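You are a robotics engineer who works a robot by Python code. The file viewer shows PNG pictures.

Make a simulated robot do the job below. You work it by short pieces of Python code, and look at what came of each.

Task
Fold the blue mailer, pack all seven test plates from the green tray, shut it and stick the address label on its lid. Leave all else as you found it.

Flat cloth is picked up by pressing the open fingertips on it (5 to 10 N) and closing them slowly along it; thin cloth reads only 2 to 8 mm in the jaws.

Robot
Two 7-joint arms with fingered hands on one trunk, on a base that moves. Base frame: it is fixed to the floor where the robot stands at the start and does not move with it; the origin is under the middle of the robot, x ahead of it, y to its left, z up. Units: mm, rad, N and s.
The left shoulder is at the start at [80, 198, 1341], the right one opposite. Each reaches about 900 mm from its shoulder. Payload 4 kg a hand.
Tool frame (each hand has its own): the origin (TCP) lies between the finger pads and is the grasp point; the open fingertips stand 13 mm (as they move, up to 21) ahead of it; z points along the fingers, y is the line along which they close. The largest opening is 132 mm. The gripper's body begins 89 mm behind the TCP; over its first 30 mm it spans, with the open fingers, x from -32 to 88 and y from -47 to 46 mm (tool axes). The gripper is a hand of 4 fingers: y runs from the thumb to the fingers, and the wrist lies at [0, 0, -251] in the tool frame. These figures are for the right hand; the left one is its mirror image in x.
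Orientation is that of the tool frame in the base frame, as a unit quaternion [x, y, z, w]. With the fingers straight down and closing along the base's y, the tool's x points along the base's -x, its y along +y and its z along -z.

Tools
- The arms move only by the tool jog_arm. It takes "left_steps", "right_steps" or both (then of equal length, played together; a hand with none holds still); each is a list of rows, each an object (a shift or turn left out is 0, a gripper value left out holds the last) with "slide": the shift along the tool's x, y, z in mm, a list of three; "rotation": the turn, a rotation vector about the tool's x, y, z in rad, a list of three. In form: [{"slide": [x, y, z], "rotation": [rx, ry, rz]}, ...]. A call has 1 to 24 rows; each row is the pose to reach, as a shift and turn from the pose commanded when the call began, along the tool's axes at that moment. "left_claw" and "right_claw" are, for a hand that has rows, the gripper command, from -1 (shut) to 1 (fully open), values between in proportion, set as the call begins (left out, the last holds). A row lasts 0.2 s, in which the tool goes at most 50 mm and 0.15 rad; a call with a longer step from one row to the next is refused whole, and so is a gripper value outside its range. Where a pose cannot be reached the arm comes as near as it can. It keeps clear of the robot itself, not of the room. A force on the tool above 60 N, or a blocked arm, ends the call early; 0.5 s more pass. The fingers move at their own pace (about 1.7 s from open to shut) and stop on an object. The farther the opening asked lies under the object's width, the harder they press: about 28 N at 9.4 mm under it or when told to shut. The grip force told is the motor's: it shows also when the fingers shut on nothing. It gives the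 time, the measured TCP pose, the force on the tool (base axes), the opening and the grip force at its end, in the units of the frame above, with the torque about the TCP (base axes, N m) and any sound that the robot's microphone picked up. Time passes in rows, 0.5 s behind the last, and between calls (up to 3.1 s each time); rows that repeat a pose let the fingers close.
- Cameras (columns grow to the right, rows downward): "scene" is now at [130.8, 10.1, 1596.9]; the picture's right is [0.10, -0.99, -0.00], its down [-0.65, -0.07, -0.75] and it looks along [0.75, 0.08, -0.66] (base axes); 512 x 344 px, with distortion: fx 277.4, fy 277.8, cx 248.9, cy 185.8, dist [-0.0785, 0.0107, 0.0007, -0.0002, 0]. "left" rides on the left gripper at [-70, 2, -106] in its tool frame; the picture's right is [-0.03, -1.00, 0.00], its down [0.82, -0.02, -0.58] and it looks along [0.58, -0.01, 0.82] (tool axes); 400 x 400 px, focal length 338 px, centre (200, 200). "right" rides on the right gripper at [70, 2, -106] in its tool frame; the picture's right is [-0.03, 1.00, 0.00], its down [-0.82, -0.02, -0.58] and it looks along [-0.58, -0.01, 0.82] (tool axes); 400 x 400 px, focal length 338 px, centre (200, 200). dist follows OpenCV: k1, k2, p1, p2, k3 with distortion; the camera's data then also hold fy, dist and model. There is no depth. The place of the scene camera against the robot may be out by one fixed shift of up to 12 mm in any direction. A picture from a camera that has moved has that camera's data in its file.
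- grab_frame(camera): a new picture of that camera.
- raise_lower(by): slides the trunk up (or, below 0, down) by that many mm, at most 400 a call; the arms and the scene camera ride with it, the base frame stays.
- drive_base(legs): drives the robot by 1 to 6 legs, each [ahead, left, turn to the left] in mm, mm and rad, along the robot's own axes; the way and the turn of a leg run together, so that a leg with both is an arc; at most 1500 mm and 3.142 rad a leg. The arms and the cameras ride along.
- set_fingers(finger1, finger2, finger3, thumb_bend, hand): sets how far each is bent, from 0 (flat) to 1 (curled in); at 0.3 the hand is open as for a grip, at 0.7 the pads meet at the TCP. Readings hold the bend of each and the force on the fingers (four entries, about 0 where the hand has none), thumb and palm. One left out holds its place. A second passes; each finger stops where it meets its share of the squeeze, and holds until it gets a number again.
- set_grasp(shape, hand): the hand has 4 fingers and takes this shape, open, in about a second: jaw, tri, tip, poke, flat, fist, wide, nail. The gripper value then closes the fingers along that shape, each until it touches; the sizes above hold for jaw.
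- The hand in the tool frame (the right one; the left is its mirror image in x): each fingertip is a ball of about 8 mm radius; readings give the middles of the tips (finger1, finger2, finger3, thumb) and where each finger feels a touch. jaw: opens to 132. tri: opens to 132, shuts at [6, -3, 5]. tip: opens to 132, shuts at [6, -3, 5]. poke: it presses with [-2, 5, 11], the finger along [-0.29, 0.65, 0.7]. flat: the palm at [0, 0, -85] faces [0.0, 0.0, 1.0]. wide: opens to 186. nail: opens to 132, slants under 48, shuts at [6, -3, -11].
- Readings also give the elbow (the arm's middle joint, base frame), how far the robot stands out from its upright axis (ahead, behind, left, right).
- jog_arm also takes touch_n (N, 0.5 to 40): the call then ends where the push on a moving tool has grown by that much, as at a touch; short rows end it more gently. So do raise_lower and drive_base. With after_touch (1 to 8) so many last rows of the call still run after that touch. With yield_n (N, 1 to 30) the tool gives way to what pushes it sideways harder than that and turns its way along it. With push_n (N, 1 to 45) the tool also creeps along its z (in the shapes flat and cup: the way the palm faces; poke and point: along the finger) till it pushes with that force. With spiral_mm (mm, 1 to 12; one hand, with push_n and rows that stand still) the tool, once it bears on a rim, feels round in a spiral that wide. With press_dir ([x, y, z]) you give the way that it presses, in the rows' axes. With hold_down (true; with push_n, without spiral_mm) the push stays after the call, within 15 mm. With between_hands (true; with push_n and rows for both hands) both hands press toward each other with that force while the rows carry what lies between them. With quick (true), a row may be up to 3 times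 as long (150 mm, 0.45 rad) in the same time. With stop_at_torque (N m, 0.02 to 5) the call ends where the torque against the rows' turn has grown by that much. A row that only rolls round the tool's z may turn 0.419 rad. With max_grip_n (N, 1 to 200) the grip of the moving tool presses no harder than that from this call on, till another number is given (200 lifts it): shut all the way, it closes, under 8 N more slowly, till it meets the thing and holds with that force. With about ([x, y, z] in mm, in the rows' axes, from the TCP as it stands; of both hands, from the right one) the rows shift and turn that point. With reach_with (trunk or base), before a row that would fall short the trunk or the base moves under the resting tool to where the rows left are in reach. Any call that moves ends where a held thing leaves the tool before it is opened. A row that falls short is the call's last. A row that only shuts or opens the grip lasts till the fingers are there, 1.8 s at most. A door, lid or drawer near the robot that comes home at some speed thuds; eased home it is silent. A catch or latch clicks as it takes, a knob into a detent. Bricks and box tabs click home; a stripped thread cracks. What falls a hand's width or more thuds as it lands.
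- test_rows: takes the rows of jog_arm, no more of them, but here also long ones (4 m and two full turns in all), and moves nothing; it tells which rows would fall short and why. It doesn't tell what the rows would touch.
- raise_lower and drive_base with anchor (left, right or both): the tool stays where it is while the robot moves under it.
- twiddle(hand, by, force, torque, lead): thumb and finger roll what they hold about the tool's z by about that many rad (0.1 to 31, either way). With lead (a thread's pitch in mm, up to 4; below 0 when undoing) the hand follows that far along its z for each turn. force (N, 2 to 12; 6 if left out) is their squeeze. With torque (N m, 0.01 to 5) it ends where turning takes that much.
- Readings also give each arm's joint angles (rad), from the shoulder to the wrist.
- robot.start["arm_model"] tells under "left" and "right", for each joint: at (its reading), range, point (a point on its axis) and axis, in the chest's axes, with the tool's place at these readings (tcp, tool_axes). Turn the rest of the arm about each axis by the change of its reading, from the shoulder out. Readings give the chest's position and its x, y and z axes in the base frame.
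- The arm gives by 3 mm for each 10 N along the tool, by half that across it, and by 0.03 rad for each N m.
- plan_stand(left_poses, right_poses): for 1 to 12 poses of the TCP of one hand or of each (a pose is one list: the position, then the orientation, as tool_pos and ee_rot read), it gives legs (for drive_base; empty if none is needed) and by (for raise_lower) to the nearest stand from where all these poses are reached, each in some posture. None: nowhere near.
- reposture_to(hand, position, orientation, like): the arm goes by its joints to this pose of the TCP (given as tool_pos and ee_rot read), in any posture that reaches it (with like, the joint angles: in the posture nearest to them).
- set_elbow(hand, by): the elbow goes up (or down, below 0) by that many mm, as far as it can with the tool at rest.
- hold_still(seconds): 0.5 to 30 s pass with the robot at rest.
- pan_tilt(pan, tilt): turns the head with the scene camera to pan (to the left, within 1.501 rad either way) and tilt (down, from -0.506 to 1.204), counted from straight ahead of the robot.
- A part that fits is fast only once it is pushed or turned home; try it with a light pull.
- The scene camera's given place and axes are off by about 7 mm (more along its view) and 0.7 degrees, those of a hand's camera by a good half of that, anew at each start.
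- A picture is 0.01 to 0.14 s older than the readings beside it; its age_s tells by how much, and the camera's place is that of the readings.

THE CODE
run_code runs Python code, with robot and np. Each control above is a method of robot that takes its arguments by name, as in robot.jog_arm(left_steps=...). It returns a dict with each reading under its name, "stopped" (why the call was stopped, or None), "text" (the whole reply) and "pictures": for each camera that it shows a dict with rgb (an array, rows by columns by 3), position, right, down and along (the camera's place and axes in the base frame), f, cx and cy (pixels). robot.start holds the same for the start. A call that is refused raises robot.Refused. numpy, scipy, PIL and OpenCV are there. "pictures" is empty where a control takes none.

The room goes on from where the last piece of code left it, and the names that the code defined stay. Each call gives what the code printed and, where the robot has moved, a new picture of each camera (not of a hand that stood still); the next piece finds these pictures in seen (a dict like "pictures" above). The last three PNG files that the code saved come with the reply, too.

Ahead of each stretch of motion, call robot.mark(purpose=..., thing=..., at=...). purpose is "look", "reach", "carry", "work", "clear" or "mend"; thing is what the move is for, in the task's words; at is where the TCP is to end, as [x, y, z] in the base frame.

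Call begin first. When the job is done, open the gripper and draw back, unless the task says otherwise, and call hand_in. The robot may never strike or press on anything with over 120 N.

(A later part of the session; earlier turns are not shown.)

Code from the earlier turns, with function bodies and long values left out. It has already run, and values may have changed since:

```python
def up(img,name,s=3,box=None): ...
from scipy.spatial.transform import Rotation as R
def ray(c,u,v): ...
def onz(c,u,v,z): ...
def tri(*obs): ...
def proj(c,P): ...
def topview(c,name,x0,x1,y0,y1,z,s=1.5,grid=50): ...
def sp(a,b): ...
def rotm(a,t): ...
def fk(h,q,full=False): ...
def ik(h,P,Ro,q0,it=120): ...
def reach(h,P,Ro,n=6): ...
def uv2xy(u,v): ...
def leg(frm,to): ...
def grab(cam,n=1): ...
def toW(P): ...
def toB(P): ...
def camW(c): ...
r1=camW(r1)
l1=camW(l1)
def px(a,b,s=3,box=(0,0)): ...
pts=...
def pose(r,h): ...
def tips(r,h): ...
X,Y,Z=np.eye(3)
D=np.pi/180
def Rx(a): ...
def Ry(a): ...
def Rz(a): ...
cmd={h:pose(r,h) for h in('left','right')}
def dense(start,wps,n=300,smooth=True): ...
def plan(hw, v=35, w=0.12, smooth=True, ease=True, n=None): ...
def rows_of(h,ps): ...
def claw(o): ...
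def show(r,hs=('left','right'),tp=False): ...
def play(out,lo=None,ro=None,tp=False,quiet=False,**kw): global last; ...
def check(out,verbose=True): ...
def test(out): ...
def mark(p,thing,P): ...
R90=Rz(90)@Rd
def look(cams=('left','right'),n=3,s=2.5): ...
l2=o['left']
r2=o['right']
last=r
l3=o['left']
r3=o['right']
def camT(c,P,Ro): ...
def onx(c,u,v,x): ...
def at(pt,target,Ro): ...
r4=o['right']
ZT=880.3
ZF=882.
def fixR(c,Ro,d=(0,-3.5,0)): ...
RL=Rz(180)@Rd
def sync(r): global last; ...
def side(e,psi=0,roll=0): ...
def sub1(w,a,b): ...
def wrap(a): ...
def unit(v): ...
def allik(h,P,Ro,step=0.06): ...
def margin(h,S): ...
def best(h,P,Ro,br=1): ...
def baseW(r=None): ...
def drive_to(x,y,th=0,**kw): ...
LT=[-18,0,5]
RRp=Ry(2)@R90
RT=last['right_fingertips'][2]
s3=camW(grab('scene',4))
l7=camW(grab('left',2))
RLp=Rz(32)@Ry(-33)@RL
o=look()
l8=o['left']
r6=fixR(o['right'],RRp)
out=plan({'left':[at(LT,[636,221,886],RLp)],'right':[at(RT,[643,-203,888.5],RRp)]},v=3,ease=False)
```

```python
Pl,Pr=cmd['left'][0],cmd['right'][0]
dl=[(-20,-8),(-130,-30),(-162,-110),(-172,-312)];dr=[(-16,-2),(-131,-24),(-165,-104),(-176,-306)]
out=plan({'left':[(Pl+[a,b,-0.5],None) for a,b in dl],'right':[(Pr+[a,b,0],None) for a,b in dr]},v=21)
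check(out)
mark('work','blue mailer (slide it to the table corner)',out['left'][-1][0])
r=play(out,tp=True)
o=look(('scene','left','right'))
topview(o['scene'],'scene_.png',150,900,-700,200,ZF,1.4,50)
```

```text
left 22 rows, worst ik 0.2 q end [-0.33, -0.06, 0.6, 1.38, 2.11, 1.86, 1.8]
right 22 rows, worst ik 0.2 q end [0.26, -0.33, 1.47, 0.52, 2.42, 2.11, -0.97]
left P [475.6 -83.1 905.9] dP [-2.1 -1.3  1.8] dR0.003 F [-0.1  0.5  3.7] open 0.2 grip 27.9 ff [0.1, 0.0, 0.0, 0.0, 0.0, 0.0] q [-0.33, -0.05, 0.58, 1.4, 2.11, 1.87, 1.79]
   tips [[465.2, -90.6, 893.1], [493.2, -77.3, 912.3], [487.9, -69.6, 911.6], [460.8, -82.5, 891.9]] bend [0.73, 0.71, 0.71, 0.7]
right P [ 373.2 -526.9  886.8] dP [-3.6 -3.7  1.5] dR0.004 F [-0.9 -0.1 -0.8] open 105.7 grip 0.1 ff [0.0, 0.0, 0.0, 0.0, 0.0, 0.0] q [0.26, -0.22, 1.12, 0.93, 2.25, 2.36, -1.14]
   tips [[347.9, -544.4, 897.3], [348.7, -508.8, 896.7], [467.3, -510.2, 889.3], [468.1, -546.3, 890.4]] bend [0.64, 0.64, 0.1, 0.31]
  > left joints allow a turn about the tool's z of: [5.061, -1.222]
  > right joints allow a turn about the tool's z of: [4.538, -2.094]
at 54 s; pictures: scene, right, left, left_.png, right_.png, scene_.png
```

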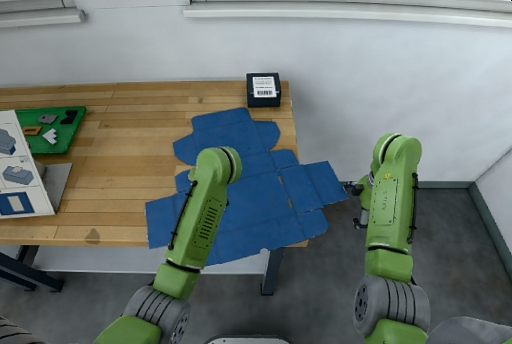

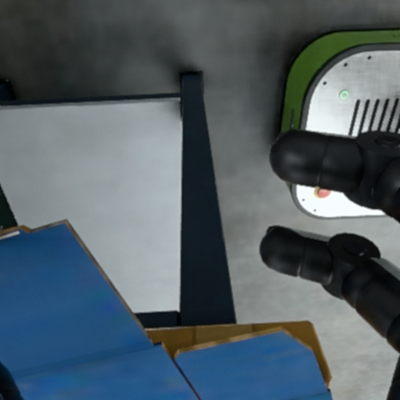

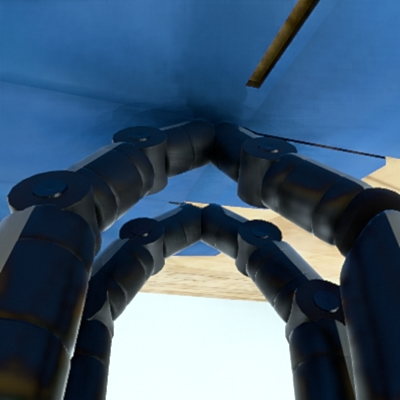

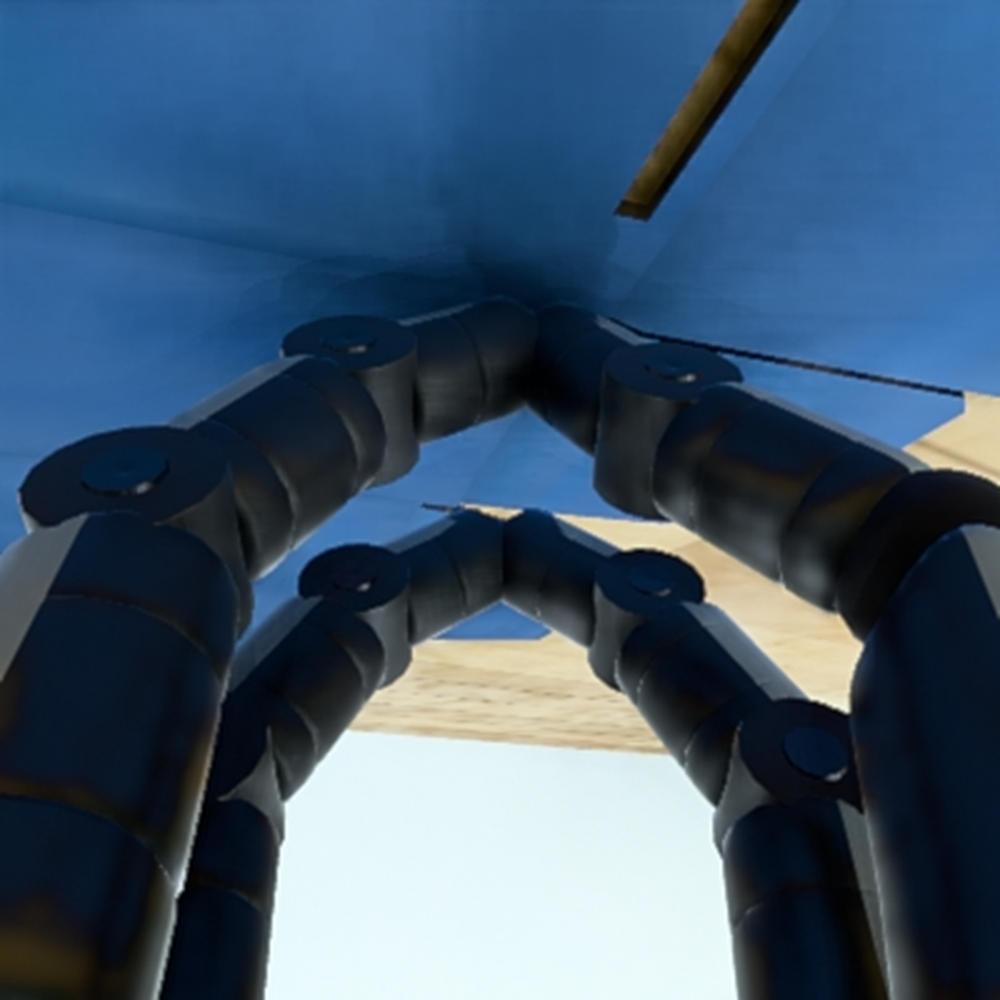

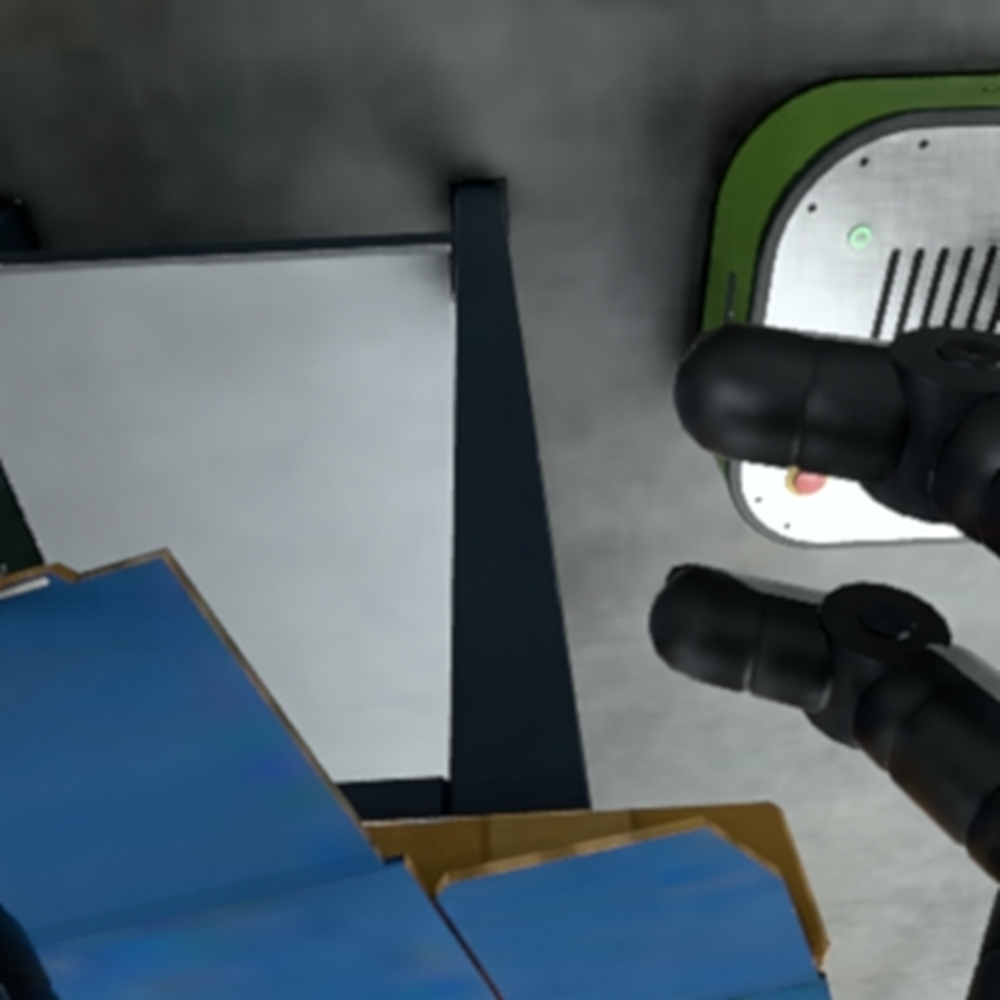

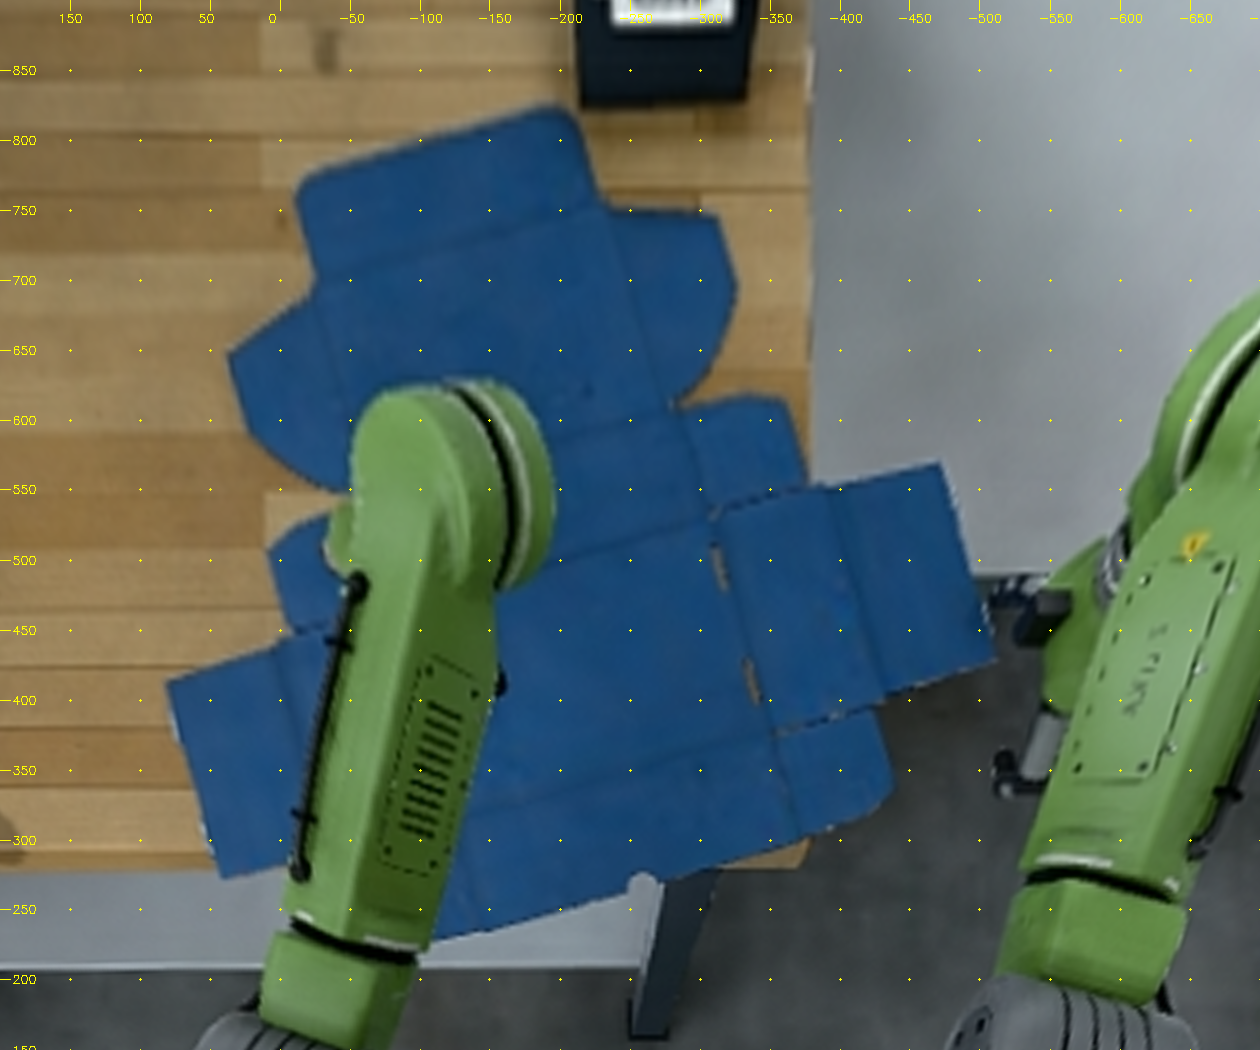

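```python
from scipy.optimize import least_squares
from scipy.ndimage import map_coordinates
s4=o['scene'];l9=o['left'];r7=o['right']
def nomT(h):
    return camT(o[h],*pose(last,h))
NOM={h:nomT(h) for h in('left','right')}
for h in NOM: print(h,NOM[h]['position'],np.round(NOM[h]['along'],4).tolist())
def edgepts(img,c0,r0,a0,a1):
    g=np.asarray(img,float).max(2);P=[]
    for a in np.arange(a0,a1+1,10)*D:
        t=np.arange(r0-6,r0+6,0.1);u=c0[0]+t*np.cos(a);v=c0[1]+t*np.sin(a)
        pr=map_coordinates(g,[v,u],order=3,mode='nearest');gr=np.gradient(pr);k=np.argmax(gr);P.append((u[k],v[k]))
    return np.array(P)
obsR=[(r2,(293,158),27,110,200,[17.8,25.1,-11.2]),(r2,(280,250),22,100,200,[-18.6,25,-11.2]),(r2,(124,160),27,-20,70,[18,-25.3,-11.6]),(r2,(139,253),22,-20,70,[-18.3,-25,-11.6]),(r3,(79,237),21,-30,50,[-17.9,-50,-1.1]),(r1,(-8,234),22,-40,30,[-17.9,-74,5.4]),(r1,(398,222),22,150,220,[-17.7,73.9,4.6])]
obsR[5]=(r1,(21,229),22,-60,20,[-17.9,-74,5.4])
obsL=[(l2,(156,139),23,-20,60,[-17.6,16,5]),(l2,(250,142),23,120,200,[-17.8,-16.3,5.4]),(l2,(161,224),19,-20,60,[18,16.4,5]),(l2,(239,225),19,120,200,[18.2,-15.8,5]),(l1,(17,223),21,-60,20,[18,74,5.3]),(l1,(380,229),21,160,240,[18.3,-74.2,5.2])]
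def corr(c,p):
    Rr=R.from_rotvec(p[3:6]*D).as_matrix();d=dict(c);d['position']=c['position']+p[:3]
    for k in('right','down','along'): d[k]=Rr@c[k]
    return d
CAL={}
for h,obs in(('right',obsR),('left',obsL)):
    E=[(edgepts(c['rgb'],c0,r0,a0,a1),np.array(T)) for c,c0,r0,a0,a1,T in obs]
    def res(p):
        c=corr(NOM[h],p);out=[]
        for e,T in E:
            for u,v in e:
                o_,d=ray(c,u,v);out.append((np.linalg.norm(np.cross(T-o_,d))-p[6])/0.6)
        return np.r_[out,p[:3]/5,p[3:6]/0.25,(p[6]-8)/0.2]
    f=least_squares(res,np.r_[np.zeros(6),8],loss='soft_l1');CAL[h]=f.x
    print(h,np.round(f.x,2).tolist(),'rms',np.sqrt(np.mean(f.fun[:-7]**2))*0.6)
```

```text
left [ -70.5    1.4 -106.3] [0.5783, -0.0152, 0.8157]
right [  68.2    1.5 -106.5] [-0.5773, -0.0133, 0.8163]
right [-3.55, -3.44, 6.1, -0.25, 0.89, -0.01, 7.7] rms 0.38516989843283983
left [1.5, 1.29, 4.6, 0.44, -0.1, 0.16, 7.93] rms 0.3314764343370658
at 54 s; pictures: none, as the robot has not moved
```

```python
SPEC={'right':np.array([70,2,-106.]),'left':np.array([-70,2,-106.])}
def fixc(c,h):
    n=NOM[h];A=np.array([n['right'],n['down'],n['along']]).T;B=np.array([c['right'],c['down'],c['along']]).T
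    Ro=B@np.linalg.inv(A);p=CAL[h];d=dict(c)
    d['position']=c['position']+Ro@(n['position']+p[:3]-SPEC[h])
    Rr=Ro@R.from_rotvec(p[3:6]*D).as_matrix()@Ro.T
    for k in('right','down','along'): d[k]=Rr@c[k]
    return d
r6b=dict(r6);r6b['position']=r6['position']-RRp@np.array([0,-3.5,0]);r6b=fixc(r6b,'right')
print([onz(r6b,*px(*v,s=2.5),ZF) for v in[(57,612),(75,606),(188,888),(292,893),(432,885),(660,867),(800,858),(905,843),(0,661)]])
r1b=fixc(r1,'right')
for k in ['front_corner','ear_c1','ear_c2','ear_in','side_root_near','side_near','inner_near','inner_far','side_far','side_root_far','slot1a','slot1b','slot1c','slot2a','slot2c','tab1a','bear_a','bear_root','backcrease','frontcrease','lidcrease']: print(k,onz(r1b,*px(*pts[k]),ZF),end='; ')
print()
l3b=fixc(l3,'left');print([onz(l3b,*px(*v),ZF) for v in[(372,8),(898,15),(392,860),(510,861),(693,863),(811,864)]])
l8b=fixc(l8,'left');print([onz(l8b,*px(*v,s=2.5),ZF) for v in[(435,72),(450,122),(315,315),(550,122),(568,100),(612,120),(1000,315)]])
print('notch',tri((fixc(r3,'right'),*px(424,560)),(fixc(r4,'right'),*px(633,812))),'joint',tri((fixc(r3,'right'),*px(500,566)),(fixc(r4,'right'),*px(730,823))))
print('table edge',[onz(fixc(r3,'right'),*px(*v),ZT) for v in[(1025,0),(965,340),(810,1200)]])
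l9b=fixc(l9,'left');r7b=fixc(r7,'right')
print('now L',[onz(l9b,*px(*v,s=2.5),ZF) for v in[(617,212),(648,222),(745,0),(0,203),(360,265),(965,393),(640,332)]])
print('now R',[onz(r7b,*px(*v,s=2.5),ZF) for v in[(162,558),(385,865),(403,863),(495,1000),(708,826),(778,878),(440,890)]],[onz(r7b,*px(*v,s=2.5),ZT) for v in[(828,945),(620,900)]])
```

```text
[array([ 632. , -185.3,  882. ]), array([ 628.6, -186.4,  882. ]), array([ 629.6, -101.1,  882. ]), array([606.7, -96.7, 882. ]), array([574.4, -96.8, 882. ]), array([521.4, -98.9, 882. ]), array([488.8, -99.4, 882. ]), array([ 465.1, -103. ,  882. ]), array([ 645.5, -174.5,  882. ])]
front_corner [ 377.9 -106.1  882. ]; ear_c1 [ 395.9 -180.   882. ]; ear_c2 [ 383.6 -155.1  882. ]; ear_in [ 453.4 -179.7  882. ]; side_root_near [ 458.1 -108.3  882. ]; side_near [ 457.9 -190.3  882. ]; inner_near [ 465.3 -275.2  882. ]; inner_far [ 610.9 -273.5  882. ]; side_far [ 616.6 -189.3  882. ]; side_root_far [ 617.  -105.7  882. ]; slot1a [ 480.3 -103.6  882. ]; slot1b [480.5 -99.7 882. ]; slot1c [ 512.  -103.4  882. ]; slot2a [ 564.6 -103.2  882. ]; slot2c [ 594.5 -103.6  882. ]; tab1a [ 483.  -277.5  882. ]; bear_a [ 621.2 -178.6  882. ]; bear_root [ 693.2 -102.5  882. ]; backcrease [616.9   3.8 882. ]; frontcrease [460.5 -42.9 882. ]; lidcrease [697.8  28.  882. ]; 
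[array([509.9, 123.3, 882. ]), array([560.5, 123.6, 882. ]), array([ 478.6, -101.7,  882. ]), array([ 511.2, -101.8,  882. ]), array([ 562.1, -102.3,  882. ]), array([ 595.1, -102.4,  882. ])]
[array([619. , 203.2, 882. ]), array([624.1, 208.1, 882. ]), array([670.3, 209.8, 882. ]), array([617.5, 217.9, 882. ]), array([613.8, 217.8, 882. ]), array([613.3, 223.8, 882. ]), array([609.1, 300.9, 882. ])]
notch (array([386.8,   5.2, 888.9]), [0.6, 0.6]) joint (array([374. ,  10.2, 884.1]), [0.9, 0.9])
table edge [array([291.9, -80.4, 880.3]), array([291.5, -30.8, 880.3]), array([290.2, 266.2, 880.3])]
now L [array([442.3, -87.6, 882. ]), array([441.5, -83.2, 882. ]), array([414.1, -96.4, 882. ]), array([ 482.9, -151.2,  882. ]), array([ 469.5, -109.5,  882. ]), array([443.7,  -8.2, 882. ]), array([460.6, -67.3, 882. ])]
now R [array([ 429.5, -509.7,  882. ]), array([ 403.7, -425.7,  882. ]), array([ 399.8, -426.1,  882. ]), array([ 382.2, -365.4,  882. ]), array([ 335.8, -433.5,  882. ]), array([ 317.9, -413. ,  882. ]), array([ 392.7, -415.3,  882. ])] [array([ 299.7, -379.9,  880.3]), array([ 352.4, -404.7,  880.3])]
at 54 s; pictures: none, as the robot has not moved
```

```python
for h in('left','right'): 
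    if h=='right': cmd[h]=pose(last,h)
RT=last['right_fingertips'][3];print(RT)
Rq=Ry(10)@R90
piv=np.array([463,-87.])
def arcp(a,p0=(575,-455)):
    v=rotm(Z,a*D)[:2,:2]@(np.array(p0)-piv)+piv;return [v[0],v[1],882]
wp=[at(RT,[560,-535,890],Ry(8)@R90),at(RT,[594,-490,884],Rq),at(RT,[585,-457,882],Rq),at(RT,arcp(-5),Rq),at(RT,arcp(-11),Rq),at(RT,arcp(-16.4),Rq)]
print(arcp(-16.4))
out=plan({'right':wp},v=20)
check(out)
mark('mend','blue mailer (turn it square)',wp[-1][0])
r=play(out,tp=True)
o=look(('scene','left','right'))
topview(o['scene'],'scene_.png',150,900,-700,200,ZF,1.4,50)
```

```text
[19.0, -94.8, -7.0]
[np.float64(466.5415090303079), np.float64(-471.6497857971433), 882]
right 17 rows, worst ik 0.0 q end [0.08, -0.16, 1.18, 0.75, 2.12, 2.52, -1.08]
right P [ 373.7 -450.6  893.1] dP [1.8 2.1 1.5] dR0.012 F [ 0.8 -0.3  1.2] open 108.3 grip 1.2 ff [0.0, 0.0, 1.5, 0.0, 0.0, 0.1] q [0.08, -0.16, 1.16, 0.78, 2.13, 2.52, -1.08]
   tips [[350.1, -468.3, 906.6], [350.6, -432.7, 906.1], [468.1, -432.1, 883.9], [471.4, -469.5, 885.3]] bend [0.64, 0.64, 0.09, 0.24]
  > right_touch: [-, -, [-20.2, -95.6, 1.0], -]
  > right joints allow a turn about the tool's z of: [4.363, -2.094]
at 58 s; pictures: scene, right, left_.png, right_.png, scene_.png
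```

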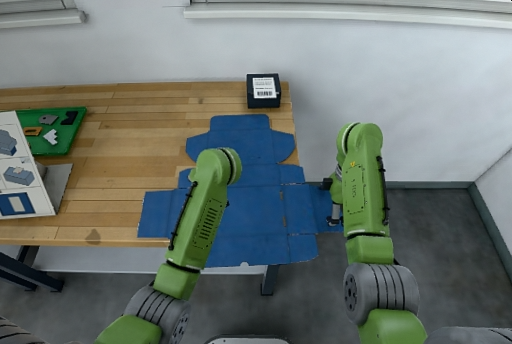

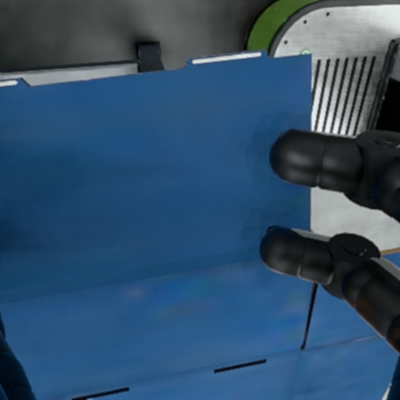

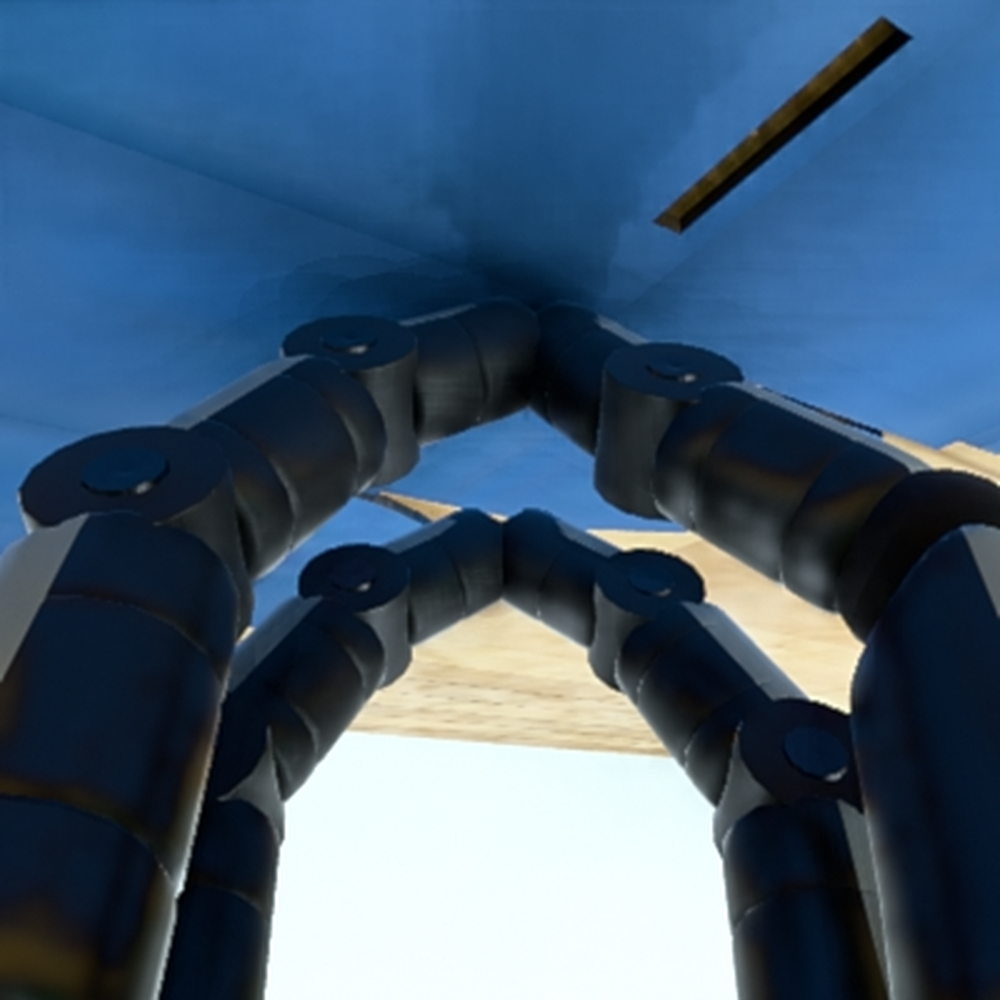

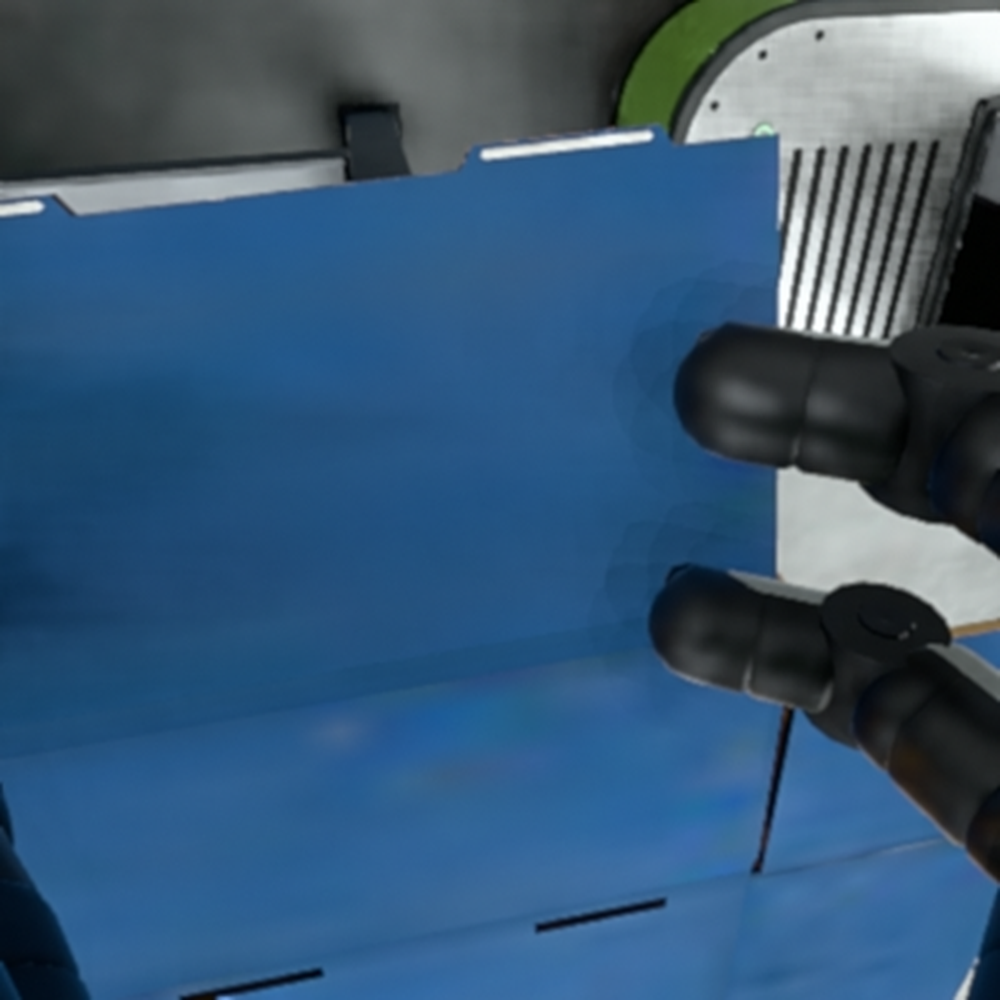

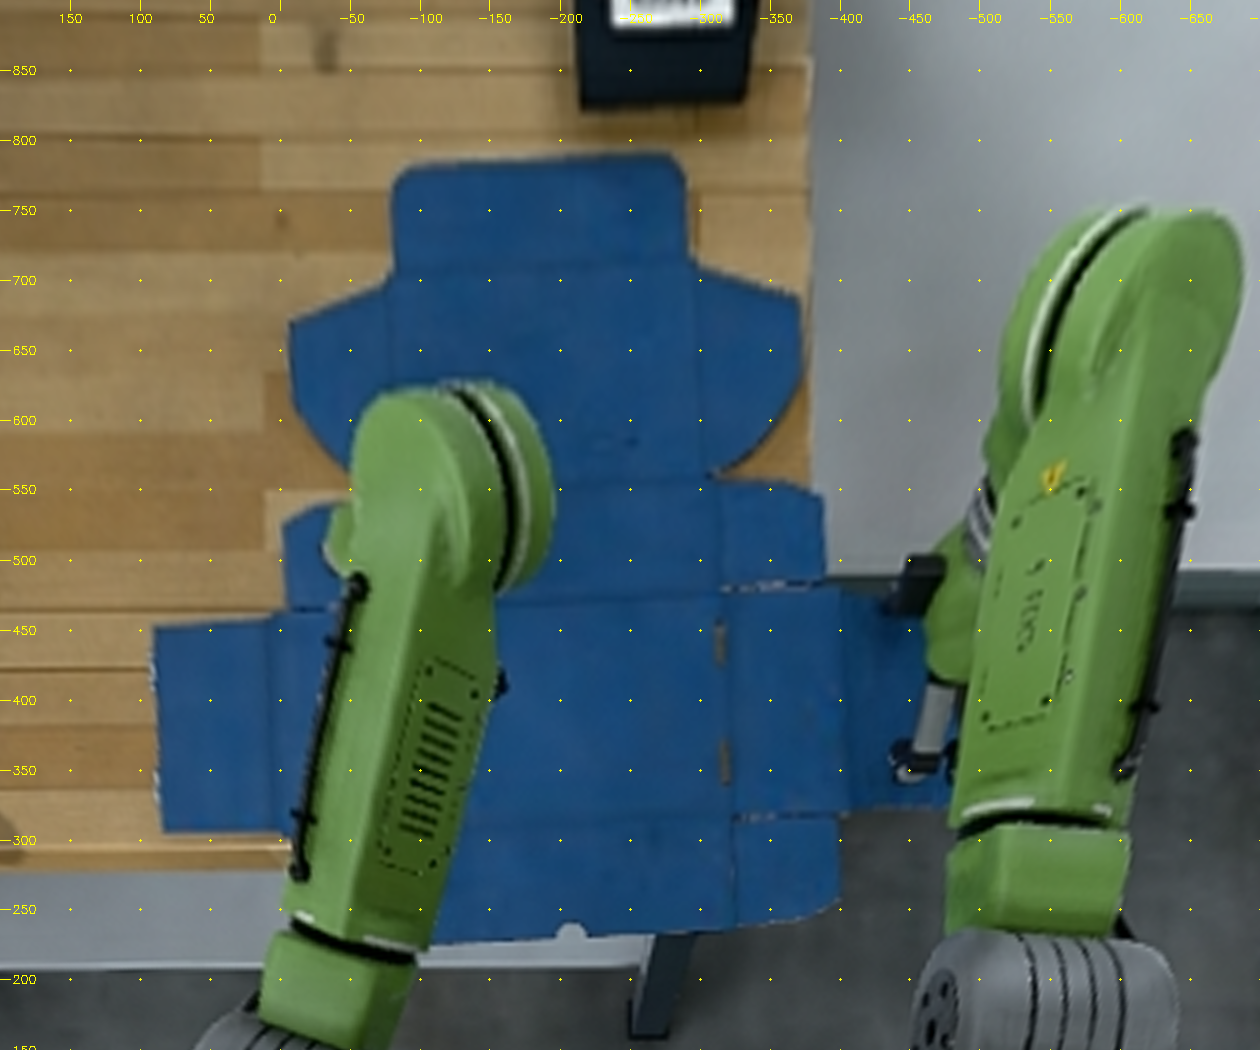

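```python
def fitbox(pairs):
    A=np.array([a for a,b in pairs],float)[:,:2];B=np.array([b for a,b in pairs],float)[:,:2]
    a=A-A.mean(0);b=B-B.mean(0);th=np.arctan2((a[:,0]*b[:,1]-a[:,1]*b[:,0]).sum(),(a*b).sum())
    Rm=rotm(Z,th)[:2,:2];c=B.mean(0)-Rm@A.mean(0)
    print('box',c,'%.2f deg'%(th/D),'res',np.linalg.norm(A@Rm.T+c-B,axis=1));return np.r_[c,th/D]
def bx(x,y,z=0): return np.array([BOX[0],BOX[1],ZT])+Rz(BOX[2])@np.array([x,y,z],float)
def tobx(P): return Rz(-BOX[2])@(np.array(P)-[BOX[0],BOX[1],ZT])
lb=fixc(o['left'],'left');rb=fixc(o['right'],'right')
pr=[((58,111.6),onz(lb,*px(653,221,2.5),ZF)),((58,115.4),onz(lb,*px(681,234,2.5),ZF)),((25.5,111.6),onz(lb,*px(883,15,2.5),ZF)),((25.5,115.4),onz(lb,*px(914,38,2.5),ZF)),
((-58,-113.5),onz(rb,*px(665,902,2.5),ZF)),((-25.5,-113.5),onz(rb,*px(537,929,2.5),ZF)),((25.5,-113.5),onz(rb,*px(322,972,2.5),ZF))]
print([b for a,b in pr])
BOX=fitbox(pr)
print(bx(-160,0),bx(-160,-119),bx(395,-103))
def arc_front(th,r=68,y=-62,off=9):
    t=th*D;return bx(-80-r*np.cos(t)-off*np.sin(t),y,1+r*np.sin(t)-off*np.cos(t))
Rb=Rz(BOX[2]);Rh=Rb@Ry(-10)@R90
NT=[0,25,-10]
wpR=[at(NT,[330,-440,930],Rb@R90),at(NT,bx(-182,-85,22),Rh),at(NT,bx(-178,-62,-14),Rh)]
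wpL=[([470,-95,925],Rz(22)@Ry(-22)@RL),(bx(32,65,34),Rz(5)@Ry(-3)@RL),(bx(27,65,21),Rb@RL)]
out=plan({'left':wpL,'right':wpR});check(out);t=test(out)
```

```text
[array([439.1, -83.2, 882. ]), array([439. , -78.6, 882. ]), array([406.4, -84.8, 882. ]), array([406.3, -80.1, 882. ]), array([ 337.4, -309.4,  882. ]), array([ 370.3, -307.5,  882. ]), array([ 423.5, -305.6,  882. ])]
box [ 388.6 -195.6] 3.59 deg res [2.6 1.8 2.2 1.4 3.1 3.  2.9]
[ 228.9 -205.6  880.3] [ 236.4 -324.4  880.3] [ 789.3 -273.7  880.3]
left 10 rows, worst ik 0.1 q end [-0.24, 0.02, 0.79, 1.1, 2.18, 2.47, 0.91]
right 10 rows, worst ik 0.1 q end [-0.59, -0.69, 0.92, 1.63, 2.33, 2.11, -0.21]
every row is in reach
left fingertips at the last pose, as now bent (base frame): [[658.0, 267.0, 897.0], [665.0, 231.0, 896.0], [674.0, 234.0, 896.0], [666.0, 269.0, 896.0]]
right fingertips at the last pose, as now bent (base frame): [[466.0, 402.0, 866.0], [500.0, 413.0, 866.0], [535.0, 300.0, 882.0], [501.0, 286.0, 886.0]]
at 58 s; pictures: scene
```

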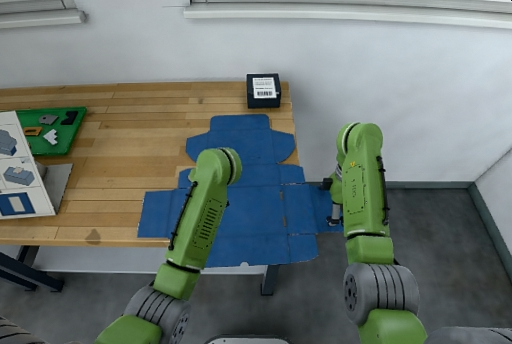

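```python
BOX=np.array([388,-196,2.8]);Rb=Rz(BOX[2]);Rh=Rb@Ry(-16)@R90
wpR=[at(NT,[325,-435,932],Rb@R90),at(NT,bx(-184,-90,24),Rh),at(NT,bx(-178,-62,-10),Rh)]
wpL=[([470,-95,928],Rz(22)@Ry(-22)@RL),(bx(32,65,34),Rz(5)@Ry(-3)@RL),(bx(27,65,21),Rb@RL)]
out=plan({'left':wpL,'right':wpR},v=28);check(out)
mark('reach','front wall of the blue mailer',wpR[-1][0])
r=play(out,lo=132,tp=True)
mark('work','floor of the blue mailer (hold it down)',bx(27,65,13))
r=play({'left':[cmd['left']]*4},push_n=12,hold_down=True,tp=True)
o=look(('scene','left','right'))
```

```text
left 12 rows, worst ik 0.3 q end [-0.24, 0.02, 0.79, 1.1, 2.19, 2.46, 0.9]
right 12 rows, worst ik 0.0 q end [-0.65, -0.74, 0.87, 1.74, 2.32, 2.0, -0.08]
left P [ 411.4 -128.3  900.1] dP [-0.4  1.5 -1.2] dR0.005 F [-0.2 -0.5 -0.2] open 131.4 grip 0.1 ff [0.1, 0.1, 0.0, 0.0, 0.0, 0.0] q [-0.24, 0.01, 0.79, 1.11, 2.18, 2.46, 0.91]
   tips [[396.6, -203.2, 895.1], [433.3, -200.6, 894.4], [426.3, -53.8, 895.2], [390.0, -55.0, 895.4]] bend [0.3, 0.3, 0.3, 0.31]
right P [ 240.9 -262.1  867.2] dP [ 0.9  3.3 -0.4] dR0.006 F [-0.2  0.  -0.7] open 106.6 grip 0.1 ff [0.0, 0.0, 0.0, 0.0, 0.0, 0.0] q [-0.65, -0.74, 0.86, 1.73, 2.34, 1.98, -0.07]
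   tips [[214.7, -281.0, 869.2], [213.6, -245.5, 869.1], [328.7, -239.9, 898.5], [332.2, -276.6, 900.0]] bend [0.64, 0.64, 0.1, 0.24]
  > left joints allow a turn about the tool's z of: [4.189, -2.269]
  > right joints allow a turn about the tool's z of: [3.142, -2.967]
left P [ 410.2 -129.5  894.1] dP [0. 0. 0.] dR0.000 F [-2.6  0.9 11.2] open 131.3 grip 0.1 ff [3.2, 3.6, 2.0, 0.1, 3.3, 0.1] q [-0.24, 0.02, 0.75, 1.12, 2.22, 2.42, 0.94]
   tips [[395.6, -204.5, 889.3], [432.4, -202.3, 889.0], [424.3, -53.4, 889.7], [388.8, -55.3, 888.4]] bend [0.3, 0.3, 0.29, 0.31]
  > left_touch: [[-19.0, 73.2, 10.8], [17.6, 73.9, 9.9], [17.8, -75.0, 10.7], [-19.0, -76.4, 11.4]]
  > left joints allow a turn about the tool's z of: [4.189, -2.269]
at 63 s; pictures: scene, right, left, scene_.png, left_.png, right_.png
```

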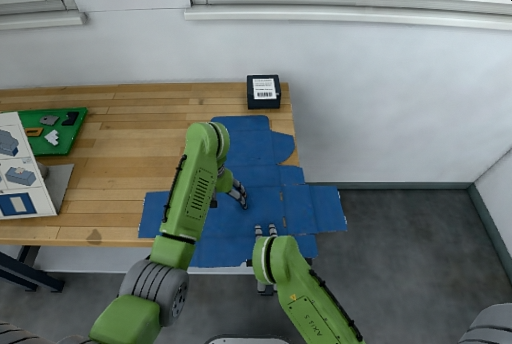

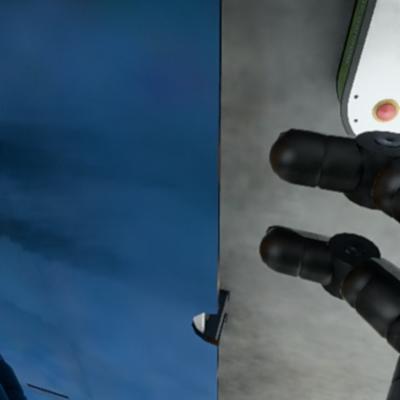

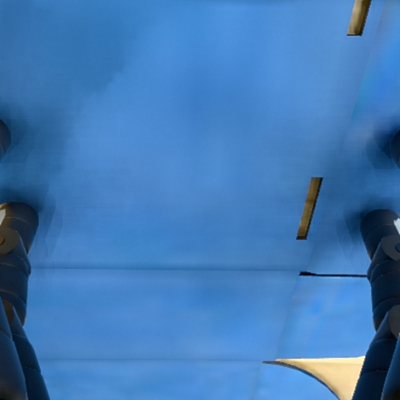

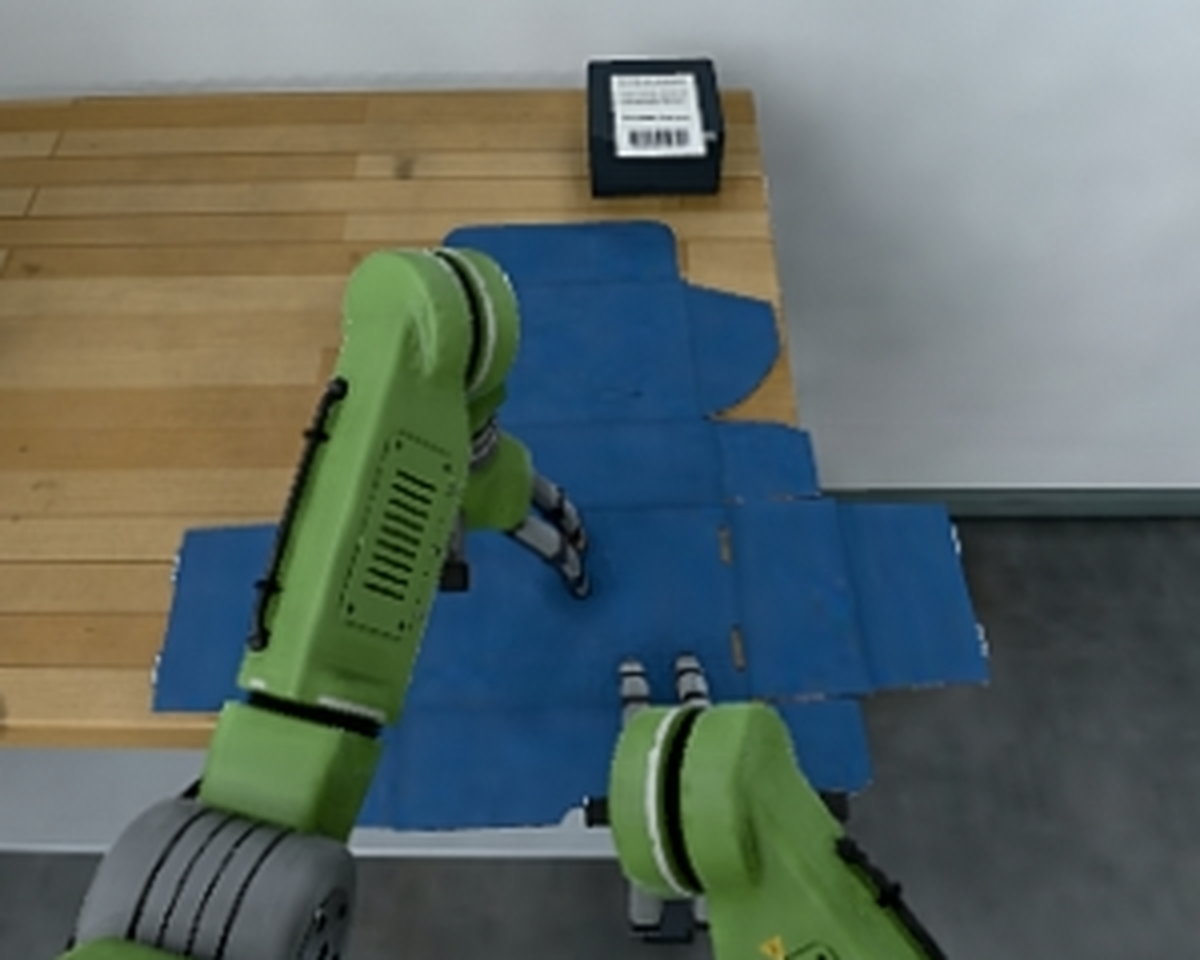

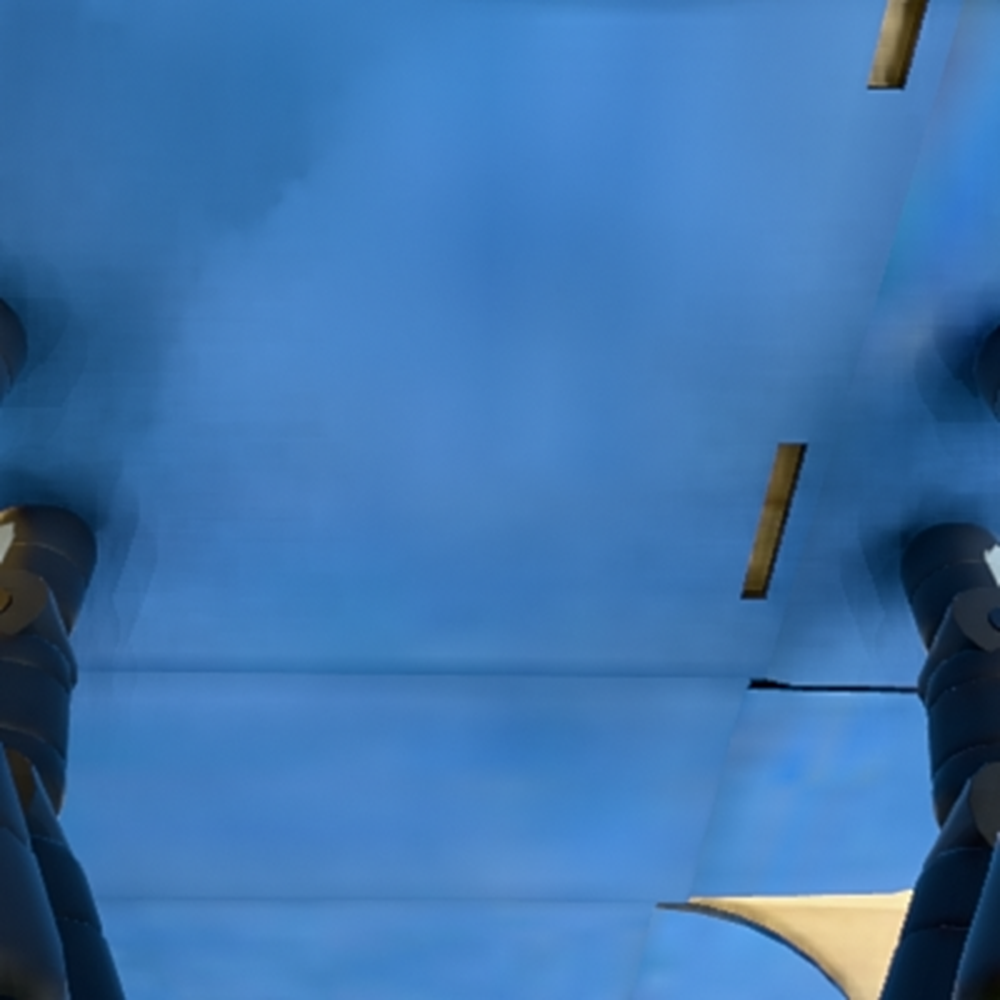

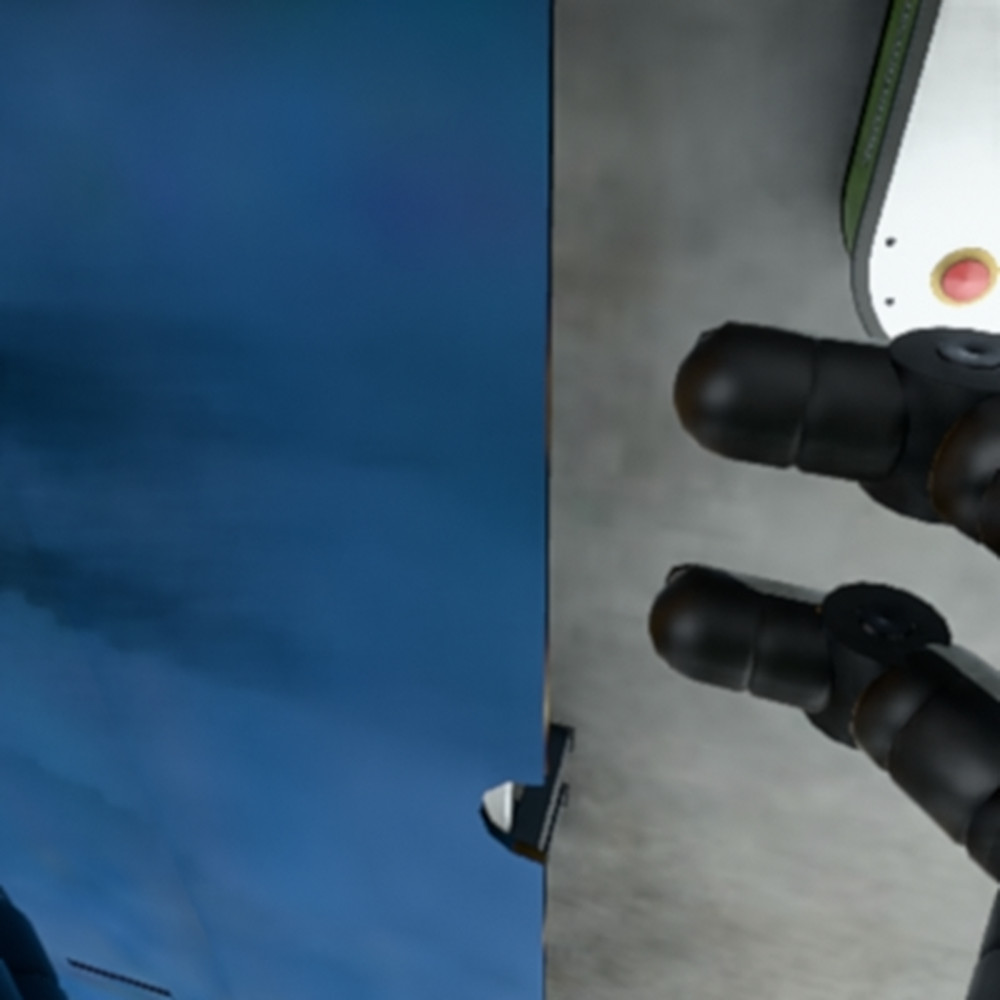

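```python
def fa(th,r=64): return at(NT,arc_front(th,r),Rb@Ry(-16+12*min(1,th/110))@R90)
wp=[at(NT,bx(-146,-62,-10),Rh)]+[fa(t) for t in(8,20,35,50,65,80)]
mark('work','front wall of the blue mailer',fa(130)[0])
out=plan({'right':wp},v=12);check(out)
r=play(out,tp=True);show(r,('left',))
o=look(('scene','right'))
```

```text
right 12 rows, worst ik 0.2 q end [-0.46, -0.48, 1.16, 1.32, 2.16, 2.42, -0.53]
right P [ 315.3 -260.1  936.1] dP [-1.9  1.5  0.1] dR0.010 F [-2.3 -2.3 -3.6] open 109.3 grip 1.2 ff [1.8, 2.1, 0.1, 0.0, 0.0, 0.1] q [-0.47, -0.49, 1.17, 1.34, 2.16, 2.43, -0.54]
   tips [[287.2, -280.1, 940.9], [285.5, -243.2, 941.8], [406.6, -237.2, 953.8], [410.6, -273.9, 955.0]] bend [0.62, 0.62, 0.1, 0.23]
  > left_touch: [[-20.4, 77.4, 10.8], [18.0, 74.9, 11.8], [18.6, -73.4, 11.4], [-21.1, -77.2, 10.7]]
  > right_touch: [[17.9, 21.6, -10.8], [-18.1, 21.3, -10.6], -, -]
  > right joints allow a turn about the tool's z of: [3.84, -2.618]
left P [ 412.2 -129.4  894.9] dP [2.  0.1 0.8] dR0.005 F [ 1.9  0.4 10.4] open 130.6 grip 0.0 ff [3.7, 1.0, 1.0, 0.0, 4.4, 0.0] q [-0.24, 0.02, 0.76, 1.12, 2.21, 2.43, 0.93]
  > left_touch: [[-20.4, 77.4, 10.8], [18.0, 74.9, 11.8], [18.6, -73.4, 11.4], [-21.1, -77.2, 10.7]]
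  > right_touch: [[17.9, 21.6, -10.8], [-18.1, 21.3, -10.6], -, -]
  > right joints allow a turn about the tool's z of: [3.84, -2.618]
at 66 s; pictures: scene, right, scene_.png, right_.png
```

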